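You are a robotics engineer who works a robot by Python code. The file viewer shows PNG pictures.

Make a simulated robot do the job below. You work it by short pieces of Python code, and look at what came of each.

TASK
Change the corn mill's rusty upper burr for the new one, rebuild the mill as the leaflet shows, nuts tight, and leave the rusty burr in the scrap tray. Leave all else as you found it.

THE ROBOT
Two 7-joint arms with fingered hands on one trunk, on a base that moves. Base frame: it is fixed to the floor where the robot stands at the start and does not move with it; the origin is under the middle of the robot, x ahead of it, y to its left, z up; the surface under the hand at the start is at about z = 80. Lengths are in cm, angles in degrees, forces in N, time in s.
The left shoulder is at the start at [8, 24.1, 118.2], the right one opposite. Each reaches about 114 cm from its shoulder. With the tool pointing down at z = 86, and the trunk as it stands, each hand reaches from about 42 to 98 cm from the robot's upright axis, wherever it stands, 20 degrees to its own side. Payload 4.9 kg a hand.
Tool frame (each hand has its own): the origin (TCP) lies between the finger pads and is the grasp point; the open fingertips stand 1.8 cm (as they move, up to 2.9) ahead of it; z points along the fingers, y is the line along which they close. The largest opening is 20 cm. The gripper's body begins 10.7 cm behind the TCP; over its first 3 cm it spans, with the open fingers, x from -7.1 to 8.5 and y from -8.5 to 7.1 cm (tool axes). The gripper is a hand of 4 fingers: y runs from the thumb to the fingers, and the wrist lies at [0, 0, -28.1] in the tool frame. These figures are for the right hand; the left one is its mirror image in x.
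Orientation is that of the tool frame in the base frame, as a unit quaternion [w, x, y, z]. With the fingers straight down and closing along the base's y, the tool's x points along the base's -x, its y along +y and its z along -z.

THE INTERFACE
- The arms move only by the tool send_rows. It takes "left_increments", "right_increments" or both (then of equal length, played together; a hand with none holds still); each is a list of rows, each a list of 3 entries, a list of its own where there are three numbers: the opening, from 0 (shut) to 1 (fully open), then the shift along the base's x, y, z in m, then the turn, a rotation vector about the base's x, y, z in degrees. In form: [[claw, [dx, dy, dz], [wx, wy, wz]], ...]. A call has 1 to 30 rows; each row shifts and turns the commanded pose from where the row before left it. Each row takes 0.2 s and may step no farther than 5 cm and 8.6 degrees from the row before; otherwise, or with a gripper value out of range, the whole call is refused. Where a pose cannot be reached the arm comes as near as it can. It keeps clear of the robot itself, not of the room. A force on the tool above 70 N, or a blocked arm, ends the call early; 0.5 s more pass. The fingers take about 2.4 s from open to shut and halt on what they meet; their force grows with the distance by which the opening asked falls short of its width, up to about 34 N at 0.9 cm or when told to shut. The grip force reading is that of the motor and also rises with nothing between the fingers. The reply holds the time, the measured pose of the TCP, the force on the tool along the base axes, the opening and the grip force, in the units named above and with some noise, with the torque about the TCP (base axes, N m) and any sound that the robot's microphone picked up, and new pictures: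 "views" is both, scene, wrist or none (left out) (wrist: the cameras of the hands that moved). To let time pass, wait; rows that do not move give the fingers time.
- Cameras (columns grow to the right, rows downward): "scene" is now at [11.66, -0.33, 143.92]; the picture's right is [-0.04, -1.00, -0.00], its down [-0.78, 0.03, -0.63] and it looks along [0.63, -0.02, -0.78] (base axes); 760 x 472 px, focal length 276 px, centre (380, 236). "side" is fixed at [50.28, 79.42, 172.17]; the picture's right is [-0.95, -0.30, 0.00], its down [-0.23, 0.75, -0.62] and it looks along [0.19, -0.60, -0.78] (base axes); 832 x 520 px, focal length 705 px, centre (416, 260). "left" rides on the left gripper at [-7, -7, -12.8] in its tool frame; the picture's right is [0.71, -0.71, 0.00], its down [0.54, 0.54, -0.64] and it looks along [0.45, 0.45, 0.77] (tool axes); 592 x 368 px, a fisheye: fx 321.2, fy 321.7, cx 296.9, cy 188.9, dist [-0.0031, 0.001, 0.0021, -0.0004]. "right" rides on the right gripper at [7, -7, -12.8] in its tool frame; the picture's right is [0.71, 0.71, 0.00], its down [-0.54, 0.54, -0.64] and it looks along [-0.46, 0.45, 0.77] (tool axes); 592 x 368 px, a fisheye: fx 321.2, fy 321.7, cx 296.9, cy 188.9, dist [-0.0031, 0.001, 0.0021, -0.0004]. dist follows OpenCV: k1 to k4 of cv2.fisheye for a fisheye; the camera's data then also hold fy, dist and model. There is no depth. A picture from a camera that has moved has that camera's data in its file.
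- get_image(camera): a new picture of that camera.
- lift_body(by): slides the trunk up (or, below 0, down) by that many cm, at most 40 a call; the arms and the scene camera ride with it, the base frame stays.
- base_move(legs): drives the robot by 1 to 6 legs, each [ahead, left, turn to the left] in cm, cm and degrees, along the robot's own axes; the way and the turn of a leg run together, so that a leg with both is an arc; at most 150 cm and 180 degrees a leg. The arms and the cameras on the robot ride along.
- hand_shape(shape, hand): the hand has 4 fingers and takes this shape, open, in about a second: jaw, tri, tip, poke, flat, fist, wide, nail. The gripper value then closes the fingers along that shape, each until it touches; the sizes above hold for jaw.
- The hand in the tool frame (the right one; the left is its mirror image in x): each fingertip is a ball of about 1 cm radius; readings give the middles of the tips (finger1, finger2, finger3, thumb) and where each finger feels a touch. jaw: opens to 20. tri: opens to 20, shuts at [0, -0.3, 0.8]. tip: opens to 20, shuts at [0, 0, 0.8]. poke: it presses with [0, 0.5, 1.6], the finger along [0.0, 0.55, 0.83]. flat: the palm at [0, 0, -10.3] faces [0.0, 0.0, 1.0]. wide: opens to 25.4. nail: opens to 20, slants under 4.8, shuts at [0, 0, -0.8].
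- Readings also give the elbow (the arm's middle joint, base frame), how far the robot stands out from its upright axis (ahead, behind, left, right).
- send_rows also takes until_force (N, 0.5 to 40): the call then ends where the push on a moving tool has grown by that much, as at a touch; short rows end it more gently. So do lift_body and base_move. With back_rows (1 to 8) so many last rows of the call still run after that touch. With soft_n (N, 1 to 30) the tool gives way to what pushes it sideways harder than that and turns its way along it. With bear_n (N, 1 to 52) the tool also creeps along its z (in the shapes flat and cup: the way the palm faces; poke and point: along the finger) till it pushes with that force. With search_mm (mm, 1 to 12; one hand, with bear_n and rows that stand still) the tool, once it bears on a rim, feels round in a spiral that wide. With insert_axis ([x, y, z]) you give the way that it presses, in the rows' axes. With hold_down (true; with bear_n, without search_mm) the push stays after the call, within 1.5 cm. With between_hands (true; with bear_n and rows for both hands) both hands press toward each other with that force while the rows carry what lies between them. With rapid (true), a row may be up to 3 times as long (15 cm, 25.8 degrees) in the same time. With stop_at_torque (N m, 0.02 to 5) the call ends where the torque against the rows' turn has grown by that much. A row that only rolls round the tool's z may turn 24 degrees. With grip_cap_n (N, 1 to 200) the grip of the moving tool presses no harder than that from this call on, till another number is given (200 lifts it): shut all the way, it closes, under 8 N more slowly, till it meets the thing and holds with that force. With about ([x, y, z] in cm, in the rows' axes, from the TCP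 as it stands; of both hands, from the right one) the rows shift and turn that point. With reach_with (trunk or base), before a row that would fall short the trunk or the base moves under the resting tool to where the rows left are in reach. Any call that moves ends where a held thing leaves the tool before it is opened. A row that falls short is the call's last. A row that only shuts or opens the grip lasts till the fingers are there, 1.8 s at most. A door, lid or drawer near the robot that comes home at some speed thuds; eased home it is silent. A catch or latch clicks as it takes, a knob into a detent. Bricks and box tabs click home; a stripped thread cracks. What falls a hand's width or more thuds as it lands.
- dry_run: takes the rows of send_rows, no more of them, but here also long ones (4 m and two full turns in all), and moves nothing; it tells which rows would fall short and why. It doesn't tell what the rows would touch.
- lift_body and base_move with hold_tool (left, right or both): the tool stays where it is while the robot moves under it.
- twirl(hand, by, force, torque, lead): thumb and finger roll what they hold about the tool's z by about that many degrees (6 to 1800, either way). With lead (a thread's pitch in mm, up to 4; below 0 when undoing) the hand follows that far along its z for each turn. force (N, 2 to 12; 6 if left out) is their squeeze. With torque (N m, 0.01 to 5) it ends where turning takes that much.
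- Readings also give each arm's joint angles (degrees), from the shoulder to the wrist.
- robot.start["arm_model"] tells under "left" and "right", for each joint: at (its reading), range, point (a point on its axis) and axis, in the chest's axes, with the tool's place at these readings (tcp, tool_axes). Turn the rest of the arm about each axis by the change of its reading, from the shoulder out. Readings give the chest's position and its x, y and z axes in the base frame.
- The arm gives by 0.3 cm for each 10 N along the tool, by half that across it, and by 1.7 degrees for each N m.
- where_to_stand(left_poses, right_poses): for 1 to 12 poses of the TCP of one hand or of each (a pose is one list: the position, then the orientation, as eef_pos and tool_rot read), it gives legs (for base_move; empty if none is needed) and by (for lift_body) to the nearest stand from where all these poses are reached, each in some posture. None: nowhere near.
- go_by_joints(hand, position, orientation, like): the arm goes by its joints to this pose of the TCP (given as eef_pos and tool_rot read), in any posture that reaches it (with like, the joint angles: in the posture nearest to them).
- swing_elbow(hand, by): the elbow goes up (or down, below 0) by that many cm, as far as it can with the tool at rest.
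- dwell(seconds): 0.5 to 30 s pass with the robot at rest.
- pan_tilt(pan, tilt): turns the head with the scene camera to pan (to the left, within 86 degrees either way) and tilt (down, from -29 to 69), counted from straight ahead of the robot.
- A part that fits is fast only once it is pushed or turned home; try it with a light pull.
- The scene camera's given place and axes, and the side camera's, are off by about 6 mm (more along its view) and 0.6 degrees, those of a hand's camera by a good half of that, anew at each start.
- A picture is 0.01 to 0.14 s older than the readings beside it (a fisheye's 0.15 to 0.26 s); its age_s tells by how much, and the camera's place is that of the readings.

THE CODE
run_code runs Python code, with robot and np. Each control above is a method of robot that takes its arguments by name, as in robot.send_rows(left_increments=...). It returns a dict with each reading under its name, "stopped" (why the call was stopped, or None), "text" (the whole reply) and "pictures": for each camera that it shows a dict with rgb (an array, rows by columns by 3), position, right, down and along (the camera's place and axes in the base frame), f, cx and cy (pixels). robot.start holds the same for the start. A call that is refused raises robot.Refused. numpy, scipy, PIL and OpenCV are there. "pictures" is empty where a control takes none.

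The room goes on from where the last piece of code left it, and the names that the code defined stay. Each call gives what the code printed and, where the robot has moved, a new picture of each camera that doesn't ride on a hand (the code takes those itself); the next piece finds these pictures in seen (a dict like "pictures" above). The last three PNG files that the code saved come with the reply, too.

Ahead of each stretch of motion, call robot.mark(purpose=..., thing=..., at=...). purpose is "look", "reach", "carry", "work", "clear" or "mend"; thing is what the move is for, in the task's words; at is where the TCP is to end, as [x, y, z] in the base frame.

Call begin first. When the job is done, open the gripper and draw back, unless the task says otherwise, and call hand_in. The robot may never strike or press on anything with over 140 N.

Request:
begin()

```text
The code runs in /workdir/runs/start0.
time_s: 0.0
left_eef_pos: [42.2, 61.63, 109.36]
left_tool_rot: [-0.001, 0.0, 1.0, 0.0]
left_wrist_force: [0.1, -0.8, 0.5]
left_ft_torque: [0.02, -0.02, -0.01]
left_finger_gap: 19.99
left_finger_force: 0.0
left_shape: jaw
left_fingertips: [[-11.03, 0.01, 0.82], [-0.02, 11.02, 0.76], [11.06, -0.01, 0.8], [-0.01, -11.05, 0.82]]
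left_joint angles: [-8.5, 105.6, 75.1, 113.8, -110.1, -96.8, -18.5]
left_elbow: [50.86, 21.54, 131.14]
right_eef_pos: [62.6, -25.71, 113.33]
right_tool_rot: [0.0, 0.0, 1.0, 0.0]
right_wrist_force: [-0.6, -0.4, 0.5]
right_ft_torque: [-0.01, -0.01, 0.01]
right_finger_gap: 19.99
right_finger_force: 0.1
right_shape: jaw
right_fingertips: [[10.94, -0.03, 0.81], [0.01, 10.85, 0.79], [-10.86, -0.02, 0.8], [-0.04, -10.99, 0.74]]
right_joint angles: [49.4, 94.0, -62.4, 105.0, 101.7, -115.2, -30.8]
right_elbow: [39.92, -55.7, 123.49]
trunk travel left (down, up): [-20.0, 64.0]
robot x, y, heading: [0.03, 0.25, -0.2]
stands out: [74.7, 30.0, 73.7, 64.3]
chest position: [0.5, -0.05, 118.17]
chest axes: [[1.0, 0.0, -0.0047], [0.0, 1.0, 0.0002], [0.0047, -0.0002, 1.0]]
head pan, tilt: [-2.1, 50.8]
at 0 s; pictures: scene, side
```

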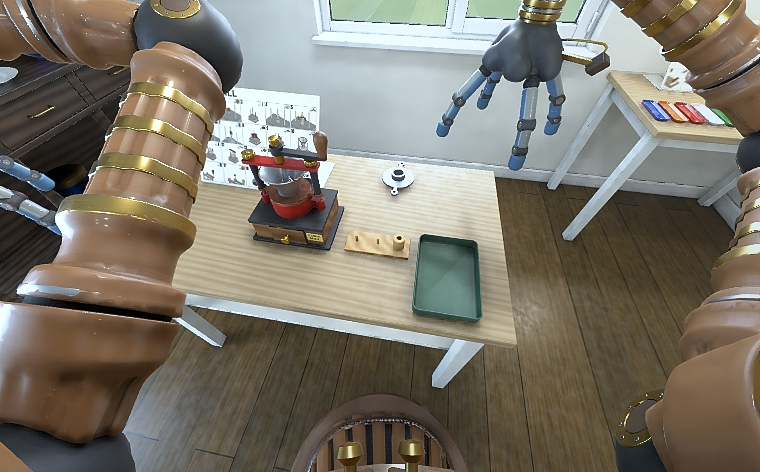

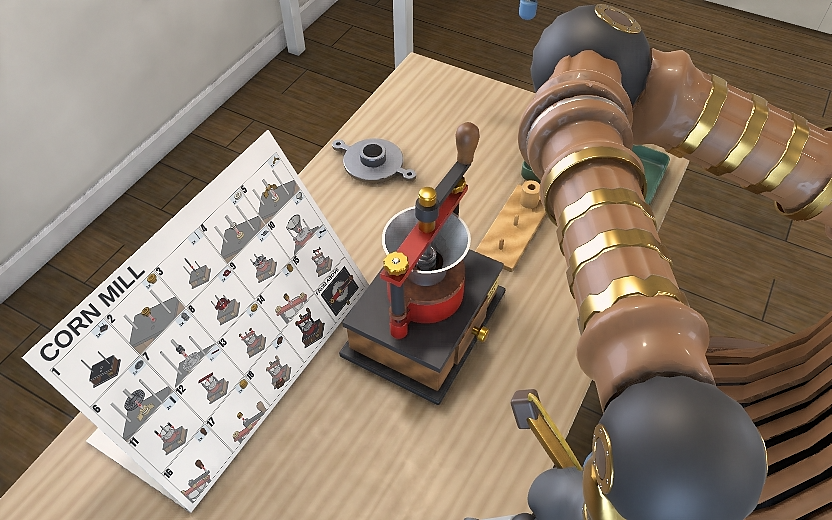

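```python
from PIL import Image
import cv2, os, json
print(robot.start.keys())
print(robot.start['pictures'].keys())
for k,p in robot.start['pictures'].items():
    print(k, {a:(b if a!='rgb' else b.shape) for a,b in p.items()})
def crop(p,box,s,name):
    im=Image.fromarray(p['rgb'] if isinstance(p,dict) else p).crop(box)
    im=im.resize((int(im.width*s),int(im.height*s)),Image.LANCZOS); im.save(name); return name
P0=robot.start['pictures']
crop(P0['side'],(10,120,380,520),3,'a.png')
crop(P0['side'],(320,110,560,410),4,'b.png')
crop(P0['scene'],(180,80,500,330),4,'c.png')
print(json.dumps(robot.start['arm_model'],default=lambda o:o.tolist()))
```

```text
dict_keys(['stopped', 'text', 'time_s', 'left_eef_pos', 'left_tool_rot', 'left_wrist_force', 'left_ft_torque', 'left_finger_gap', 'left_finger_force', 'left_shape', 'left_fingertips', 'left_joint angles', 'left_elbow', 'right_eef_pos', 'right_tool_rot', 'right_wrist_force', 'right_ft_torque', 'right_finger_gap', 'right_finger_force', 'right_shape', 'right_fingertips', 'right_joint angles', 'right_elbow', 'trunk travel left (down, up)', 'robot x, y, heading', 'stands out', 'chest position', 'chest axes', 'head pan, tilt', 'pictures', 'arm_model'])
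dict_keys(['scene', 'right', 'left', 'side'])
scene {'position': array([ 11.66,  -0.33, 143.92]), 'right': array([-3.730e-02, -9.993e-01, -1.000e-04]), 'down': array([-0.7776,  0.029 , -0.6281]), 'along': array([ 0.6277, -0.0234, -0.7781]), 'f': 276.0, 'cx': 380.0, 'cy': 236.0, 'age_s': 0.096, 'rgb': (472, 760, 3)}
right {'position': array([ 55.92, -32.83, 126.21]), 'right': array([-0.7059,  0.7083,  0.0012]), 'down': array([0.5424, 0.5393, 0.6441]), 'along': array([ 0.4556,  0.4553, -0.765 ]), 'f': 321.2, 'cx': 296.9, 'cy': 188.9, 'fy': 321.7, 'dist': array([-0.0031,  0.001 ,  0.0021, -0.0004]), 'model': 'fisheye', 'age_s': 0.214, 'rgb': (368, 592, 3)}
left {'position': array([ 49.21,  54.85, 122.15]), 'right': array([-0.7074, -0.7068, -0.0009]), 'down': array([-0.5418,  0.5415,  0.6428]), 'along': array([-0.4539,  0.4551, -0.766 ]), 'f': 321.2, 'cx': 296.9, 'cy': 188.9, 'fy': 321.7, 'dist': array([-0.0031,  0.001 ,  0.0021, -0.0004]), 'model': 'fisheye', 'age_s': 0.174, 'rgb': (368, 592, 3)}
side {'position': array([ 50.28,  79.42, 172.17]), 'right': array([-0.9549, -0.297 ,  0.    ]), 'down': array([-0.2319,  0.7457, -0.6246]), 'along': array([ 0.1855, -0.5965, -0.7809]), 'f': 704.8, 'cx': 416.0, 'cy': 260.0, 'age_s': 0.099, 'rgb': (520, 832, 3)}
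{"left": {"at": [-8.49, 105.56, 75.14, 113.76, -110.14, -96.84, -18.5], "range": [[-107.0, 107.0], [-66.0, 124.0], [-147.0, 147.0], [2.0, 147.0], [-164.0, 164.0], [-115.0, 115.0], [-172.0, 172.0]], "point": [[7.4, 24.13, 11.07], [7.45, 24.12, 0.04], [20.21, 22.22, 3.7], [50.3, 21.77, 13.27], [49.86, 35.28, 16.25], [40.98, 61.71, 19.51], [41.04, 61.7, 12.51]], "axis": [[-0.0047, 0.0002, 1.0], [-0.1476, -0.989, -0.0005], [-0.9515, 0.1422, -0.2728], [-0.2987, -0.2151, 0.9298], [0.3161, -0.9416, -0.1163], [0.9483, 0.3174, 0.0078], [-0.0083, 0.0002, 1.0]], "slides": [false, false, false, false, false, false, false], "tcp": [41.22, 61.7, -8.56], "tool_axes": [[-1.0, 0.0, -0.0083], [0.0, 1.0, -0.0002], [0.0083, -0.0002, -1.0]]}, "right": {"at": [49.36, 94.01, -62.45, 105.01, 101.74, -115.22, -30.76], "range": [[-107.0, 107.0], [-66.0, 124.0], [-147.0, 147.0], [2.0, 147.0], [-164.0, 164.0], [-115.0, 115.0], [-172.0, 172.0]], "point": [[7.4, -24.06, 11.09], [7.45, -24.07, 0.06], [16.16, -34.22, 1.04], [39.18, -55.42, 5.25], [48.54, -47.53, 11.71], [61.43, -25.7, 23.77], [61.48, -25.71, 16.77]], "axis": [[0.0047, -0.0002, -1.0], [-0.7588, -0.6513, -0.0034], [0.6494, -0.7569, 0.0731], [-0.3955, -0.254, 0.8827], [0.4592, 0.7776, 0.4295], [0.8593, -0.5114, 0.0073], [0.0082, -0.0005, -1.0]], "slides": [false, false, false, false, false, false, false], "tcp": [61.66, -25.72, -4.3], "tool_axes": [[-1.0, 0.0, -0.0082], [0.0, 1.0, -0.0005], [0.0082, -0.0005, -1.0]]}}
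at 0 s; pictures: a.png, b.png, c.png
```

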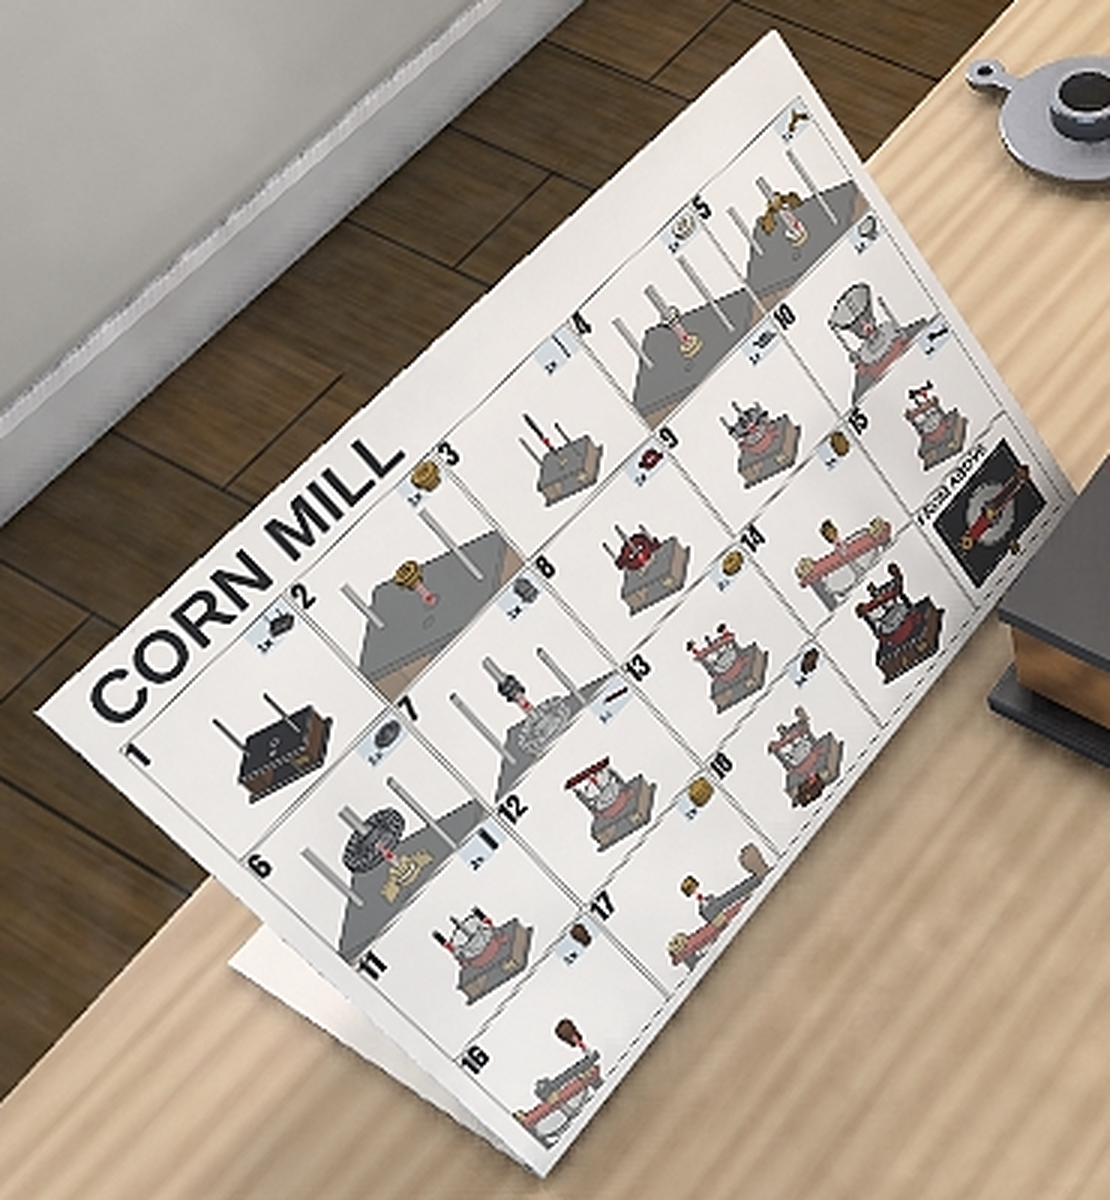

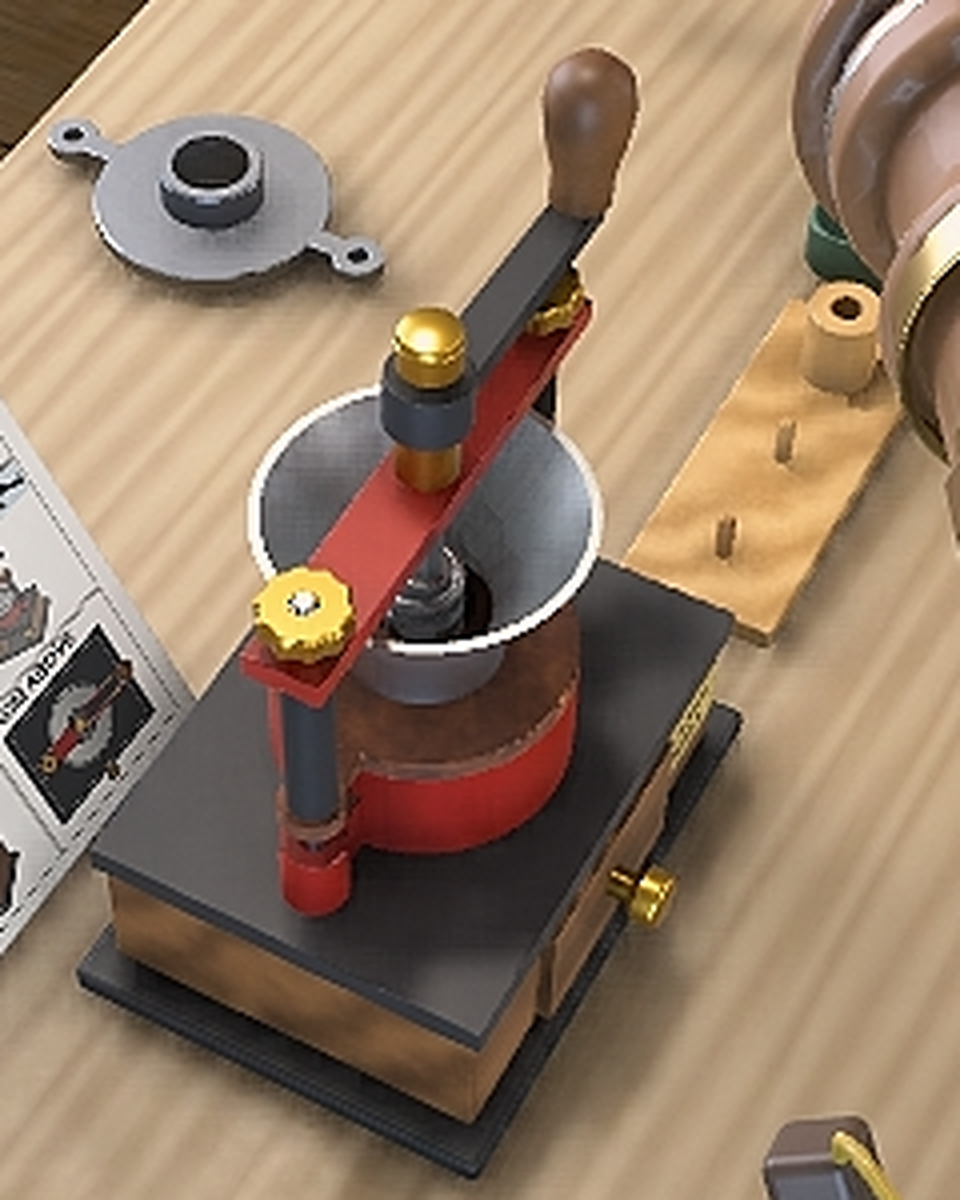

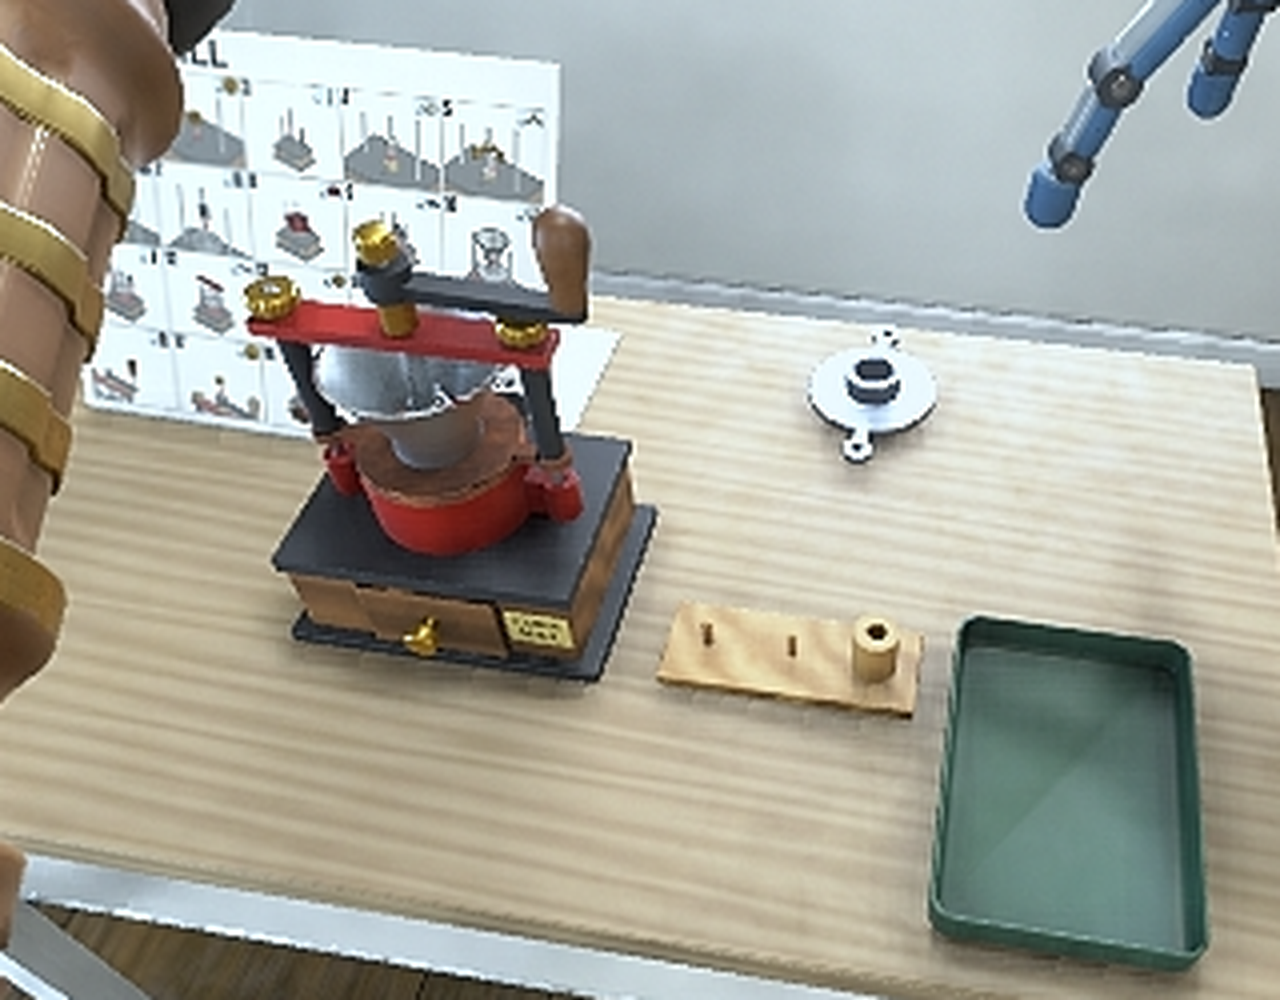

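```python
def grab(cam,n=1):
    acc=None
    for i in range(n):
        r=robot.get_image(camera=cam)
        p=r['pictures'][cam]
        a=p['rgb'].astype(float)
        acc=a if acc is None else acc+a
    p=dict(p); p['rgb']=(acc/n).round().clip(0,255).astype(np.uint8)
    return p
S0=grab('side',8); C0=grab('scene',8); L0=grab('left',2); R0=grab('right',2)
src=np.float32([[23,357],[268,130],[372,298],[192,512]])
dst=np.float32([[0,0],[1800,0],[1800,1400],[0,1400]])
H=cv2.getPerspectiveTransform(src,dst)
Image.fromarray(cv2.warpPerspective(S0['rgb'],H,(1800,1400),flags=cv2.INTER_CUBIC)).save('a.png')
crop(L0,(0,0,592,368),2,'b.png');crop(R0,(0,0,592,368),2,'c.png')
```

```text
at 0 s; pictures: a.png, b.png, c.png
```

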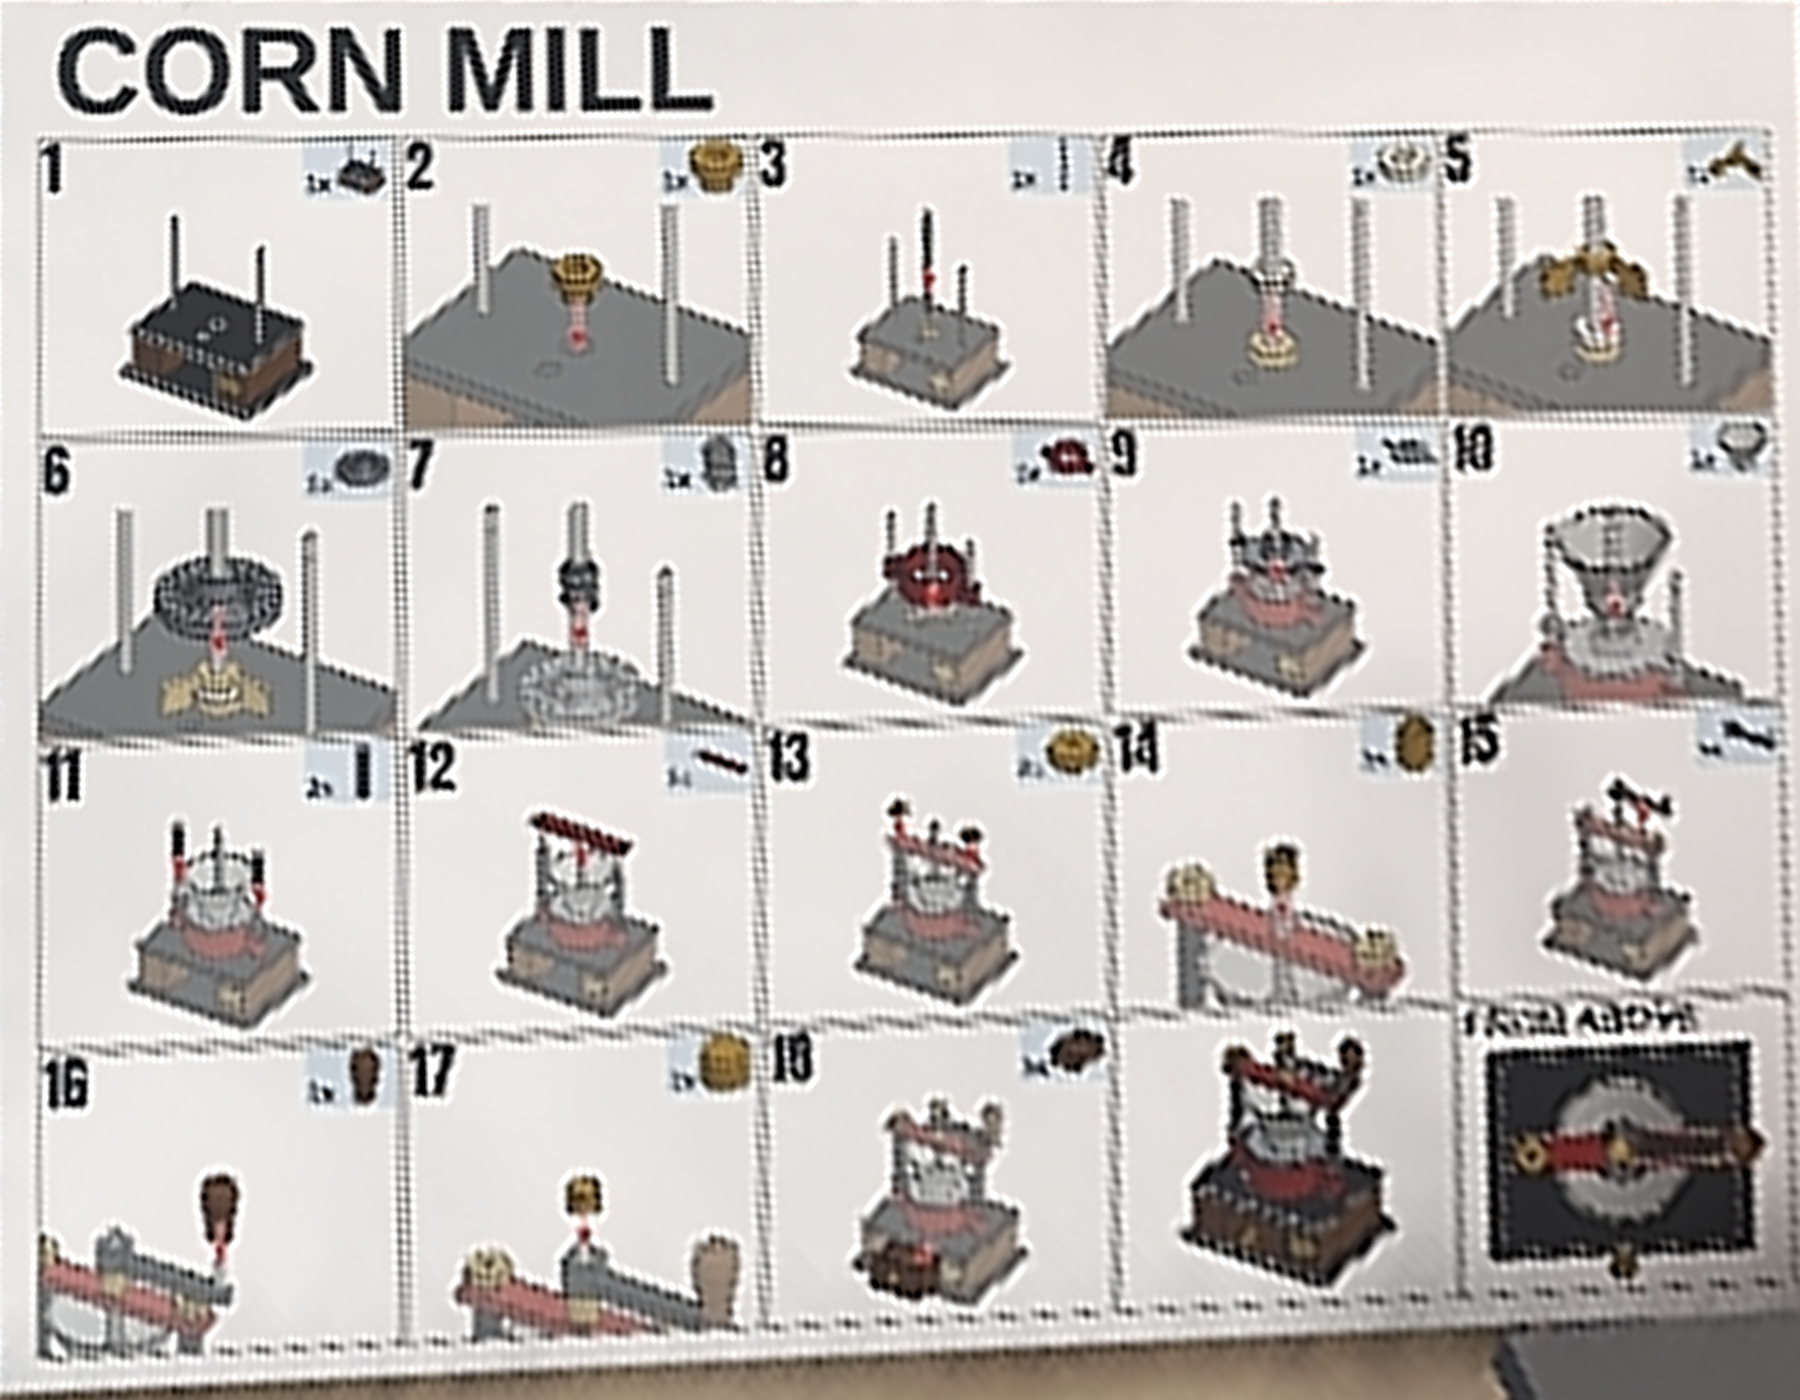

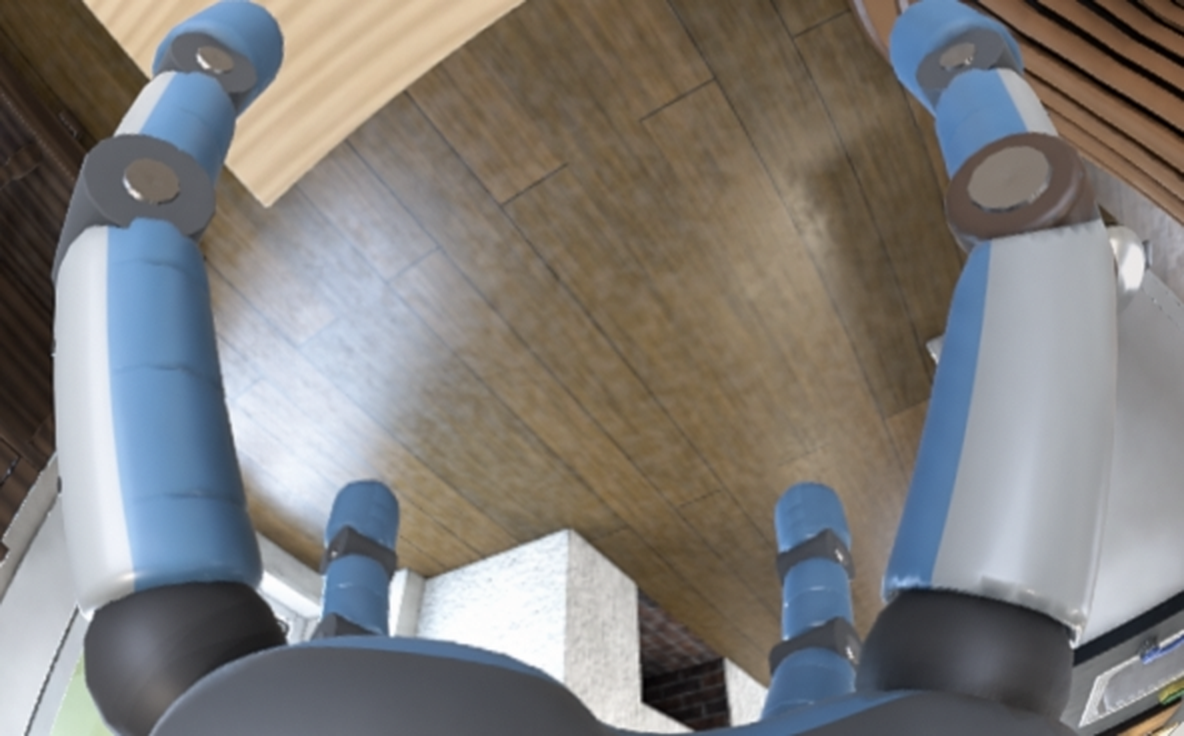

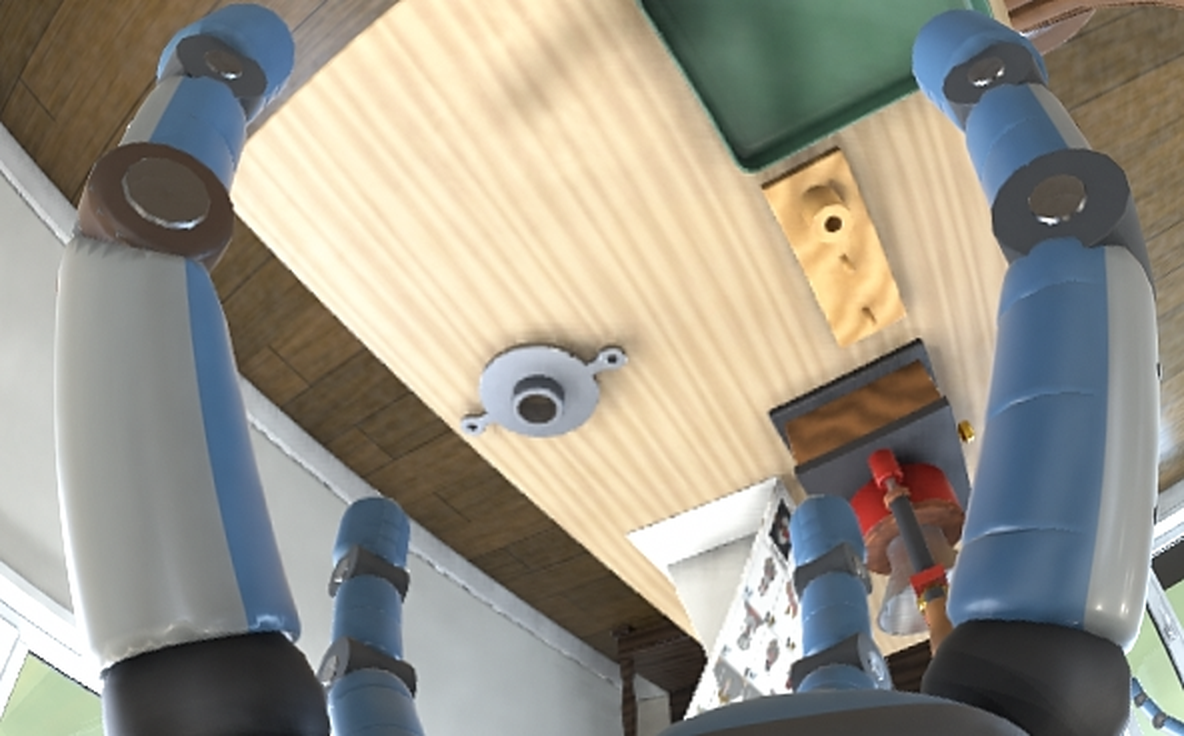

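```python
from PIL import ImageDraw
from scipy.spatial.transform import Rotation as Rot
from scipy.optimize import least_squares
def proj(p,X):
    X=np.atleast_2d(np.array(X,float))-np.array(p['position'])
    x=X@np.array(p['right']); y=X@np.array(p['down']); z=X@np.array(p['along'])
    if p.get('model')=='fisheye':
        r=np.hypot(x,y); th=np.arctan2(r,z); k=p['dist']
        td=th*(1+k[0]*th**2+k[1]*th**4+k[2]*th**6+k[3]*th**8)
        s=td/np.maximum(r,1e-9)
        return np.c_[p['cx']+p['f']*x*s,p['cy']+p['fy']*y*s]
    return np.c_[p['cx']+p['f']*x/z,p['cy']+p['f']*y/z]
def ray(p,uv):
    u,v=uv
    if p.get('model')=='fisheye':
        a=(u-p['cx'])/p['f']; b=(v-p['cy'])/p['fy']; td=np.hypot(a,b); th=td; k=p['dist']
        for i in range(10): th=td/(1+k[0]*th**2+k[1]*th**4+k[2]*th**6+k[3]*th**8)
        d=np.array([a/max(td,1e-9)*np.sin(th),b/max(td,1e-9)*np.sin(th),np.cos(th)])
    else:
        d=np.array([(u-p['cx'])/p['f'],(v-p['cy'])/p['f'],1.])
    d=d[0]*np.array(p['right'])+d[1]*np.array(p['down'])+d[2]*np.array(p['along'])
    return np.array(p['position'],float),d/np.linalg.norm(d)
def onz(p,uv,z):
    o,d=ray(p,uv); return o+d*(z-o[2])/d[2]
def tri(*obs):
    A=np.zeros((3,3));b=np.zeros(3);rs=[]
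    for p,uv in obs:
        o,d=ray(p,uv); M=np.eye(3)-np.outer(d,d); A+=M;b+=M@o;rs.append((o,M))
    X=np.linalg.solve(A,b)
    return X.round(2),[round(float(np.linalg.norm(M@(X-o))),2) for o,M in rs]
def zoom(p,box,s,name,step=10,pts=None,lines=None,gamma=1.0):
    # coordinates: continuous, pixel i spans [i,i+1)
    a=p['rgb']
    if gamma!=1: a=(255*(a/255.)**gamma).astype(np.uint8)
    box=[int(b) for b in box]
    im=Image.fromarray(a).crop(box).resize((int((box[2]-box[0])*s),int((box[3]-box[1])*s)),Image.BICUBIC)
    d=ImageDraw.Draw(im,'RGBA')
    if step:
        for u in range(-(-box[0]//step)*step,box[2],step):
            d.line([((u-box[0])*s,0),((u-box[0])*s,im.height)],fill=(0,255,255,60)); d.text(((u-box[0])*s+2,2),str(u),fill=(255,0,255,255))
        for v in range(-(-box[1]//step)*step,box[3],step):
            d.line([(0,(v-box[1])*s),(im.width,(v-box[1])*s)],fill=(0,255,255,60)); d.text((2,(v-box[1])*s+2),str(v),fill=(255,0,255,255))
    if pts is not None:
        for u,v in proj(p,pts):
            x=(u-box[0])*s;y=(v-box[1])*s; d.line([(x-5,y),(x+5,y)],fill=(0,255,0,255)); d.line([(x,y-5),(x,y+5)],fill=(0,255,0,255))
    if lines is not None:
        for L in lines:
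            q=(proj(p,L)-np.array(box[:2]))*s
            d.line([tuple(t) for t in q],fill=(0,255,0,200))
    if name: im.save(name)
    return im
zoom(S0,(370,110,500,310),7,'a.png')
zoom(C0,(230,120,350,260),10,'b.png')
zoom(C0,(335,150,495,330),7,'c.png')
```

```text
at 0 s; pictures: a.png, b.png, c.png
```

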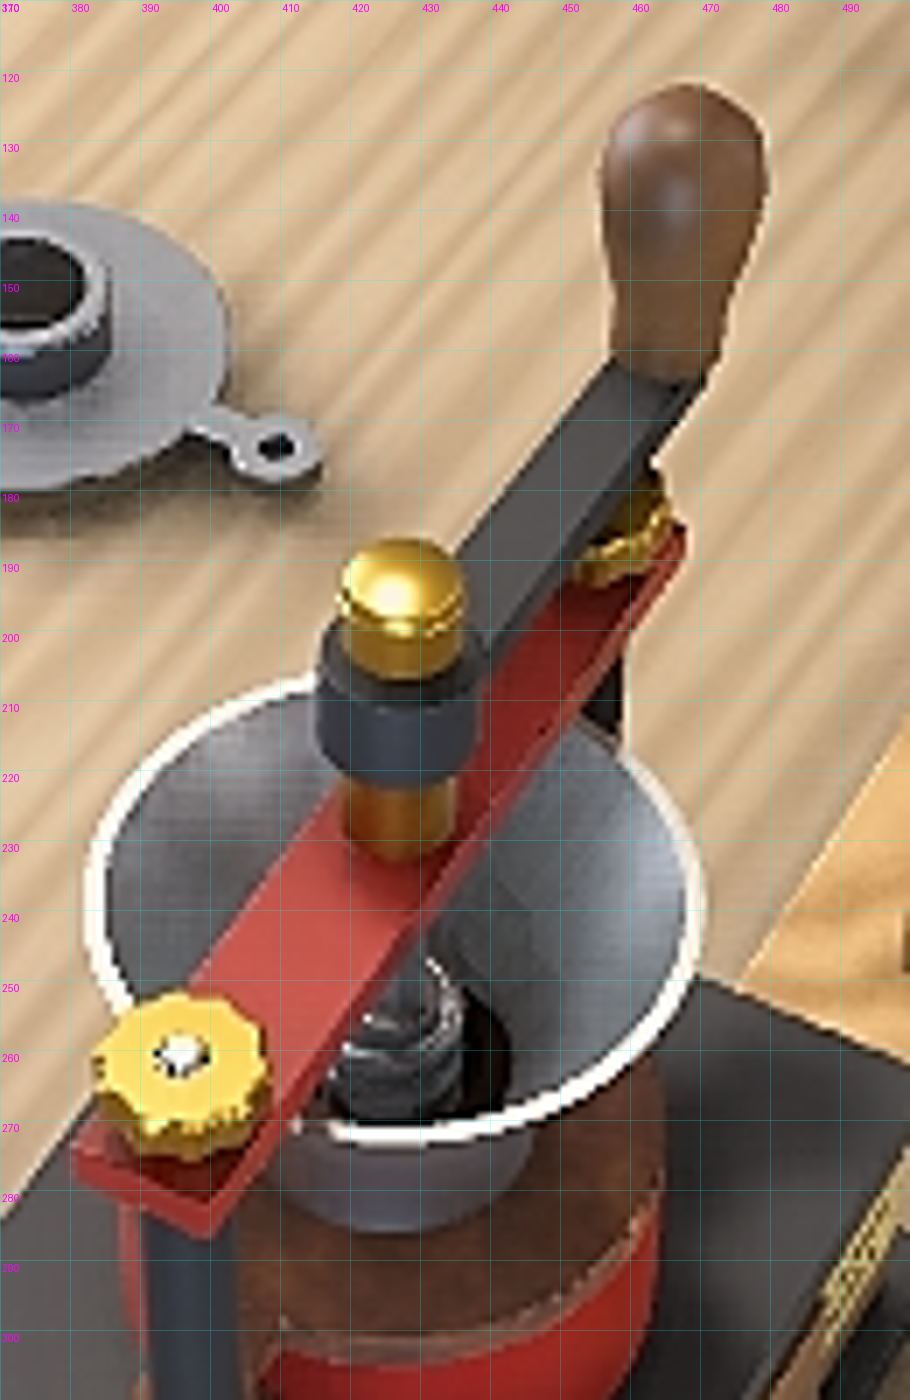

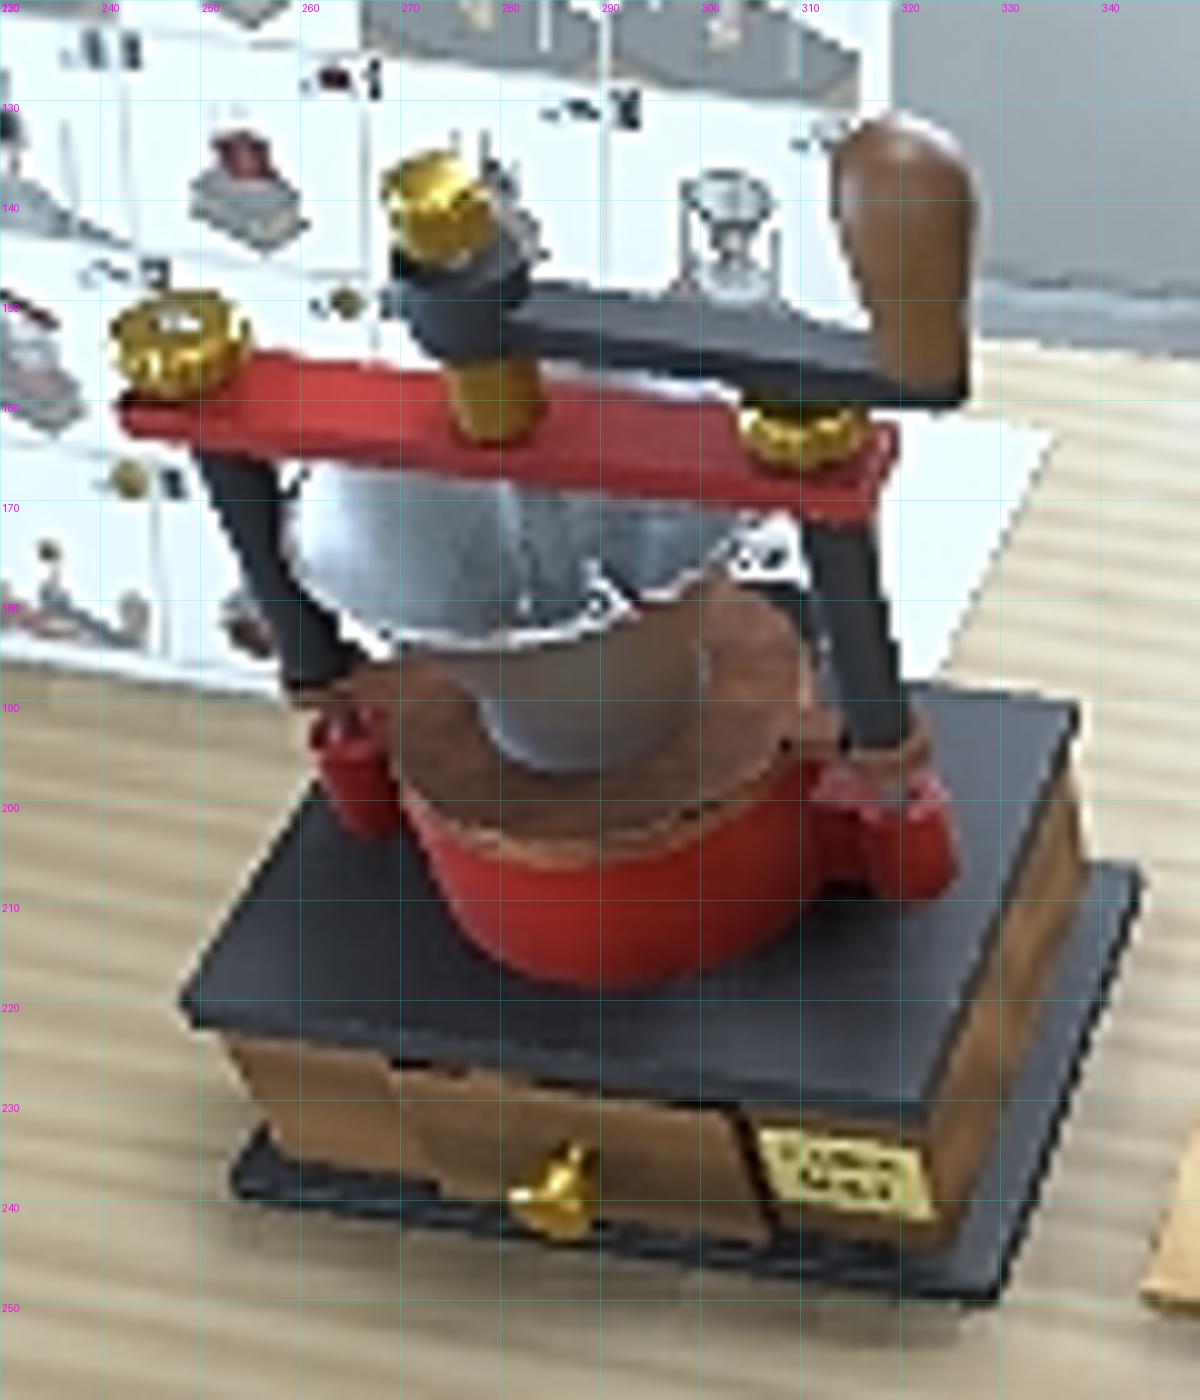

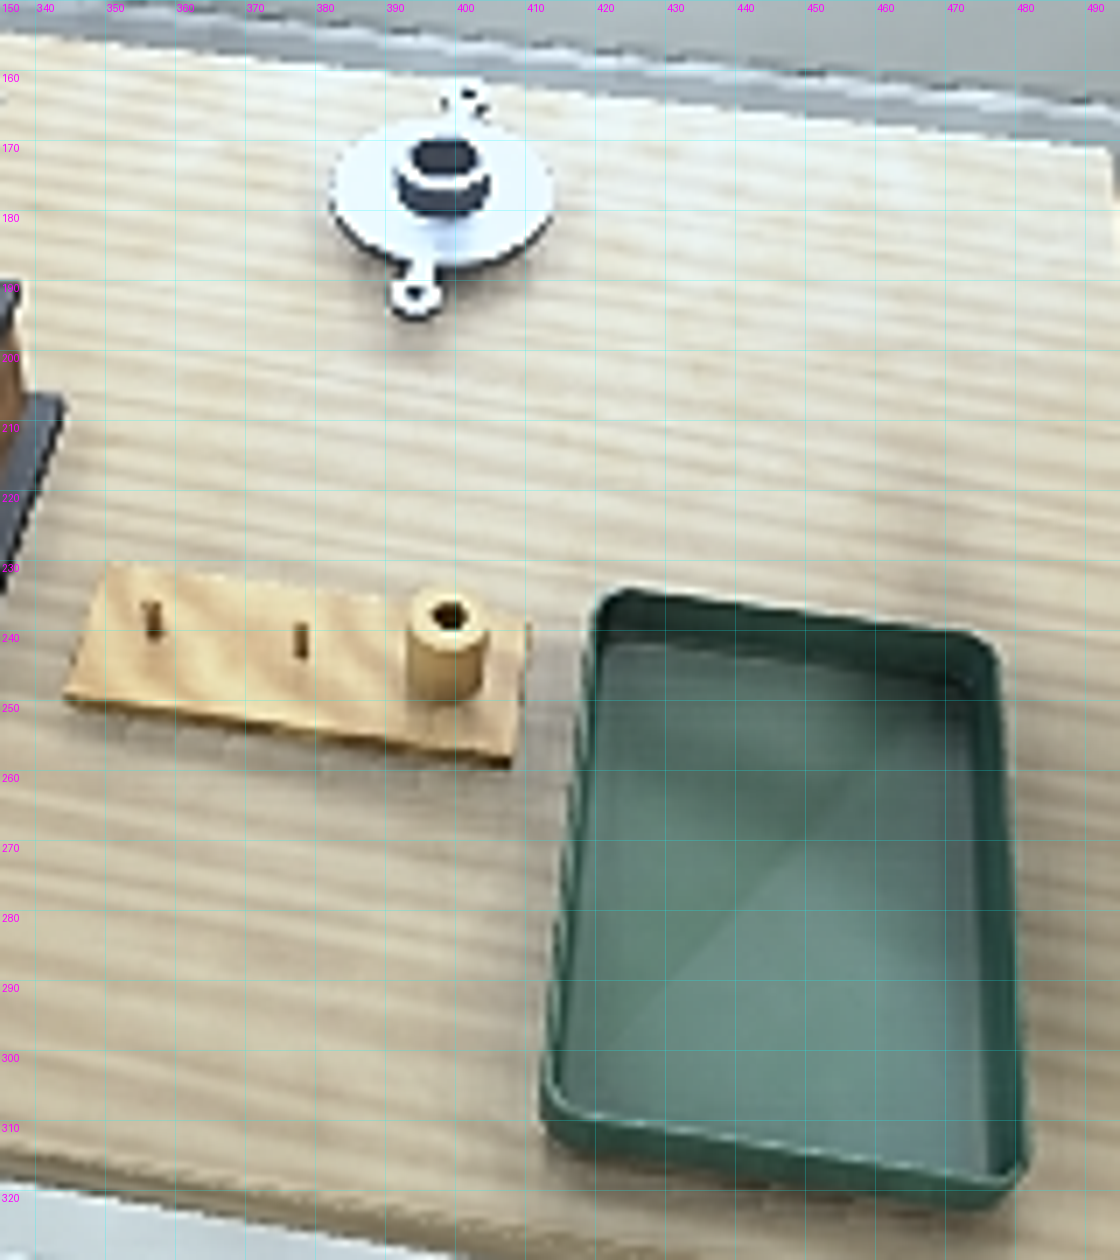

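```python
zoom(S0,(330,240,520,410),6,'a.png')
zoom(S0,(320,120,560,280),5,'b.png')
zoom(R0,(220,60,500,330),4.5,'c.png')
print('rodL top',tri((S0,(395.8,260.8)),(C0,(248,151.8))))
print('cap top',tri((S0,(427.3,193)),(C0,(273,138))))
print('knob top',tri((S0,(467.8,133)),(C0,(320,138.5))))
print('bridge corner L front',tri((S0,(399.8,282.5)),(C0,(241.5,160.3))))
print('bridge corner R front',tri((S0,(467.8,185.3)),(C0,(317.3,169.5))))
print('burr hole near',tri((S0,(409.3,173.8)),(C0,(394.2,191.8)),(R0,(306,179))))
print('burr top',tri((S0,(373,150.3)),(C0,(398.5,172.5)),(R0,(268.5,203.5))))
print('socket',tri((S0,(531.3,187)),(C0,(399.2,237.8)),(R0,(416.5,111.8))))
```

```text
rodL top (array([ 68.78,  28.9 , 105.51]), [0.47, 0.47])
cap top (array([ 67.06,  21.25, 110.11]), [0.33, 0.33])
knob top (array([ 64.76,  10.52, 111.25]), [0.23, 0.23])
bridge corner L front (array([ 67.72,  30.76, 103.93]), [0.49, 0.49])
bridge corner R front (array([ 63.89,  12.36, 103.82]), [0.33, 0.33])
burr hole near (array([78.82, -7.48, 83.01]), [0.33, 0.2, 0.18])
burr top (array([86.24, -9.37, 84.96]), [0.25, 0.16, 0.14])
socket (array([57.08, -7.14, 86.43]), [0.42, 0.12, 0.32])
at 0 s; pictures: a.png, b.png, c.png
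```

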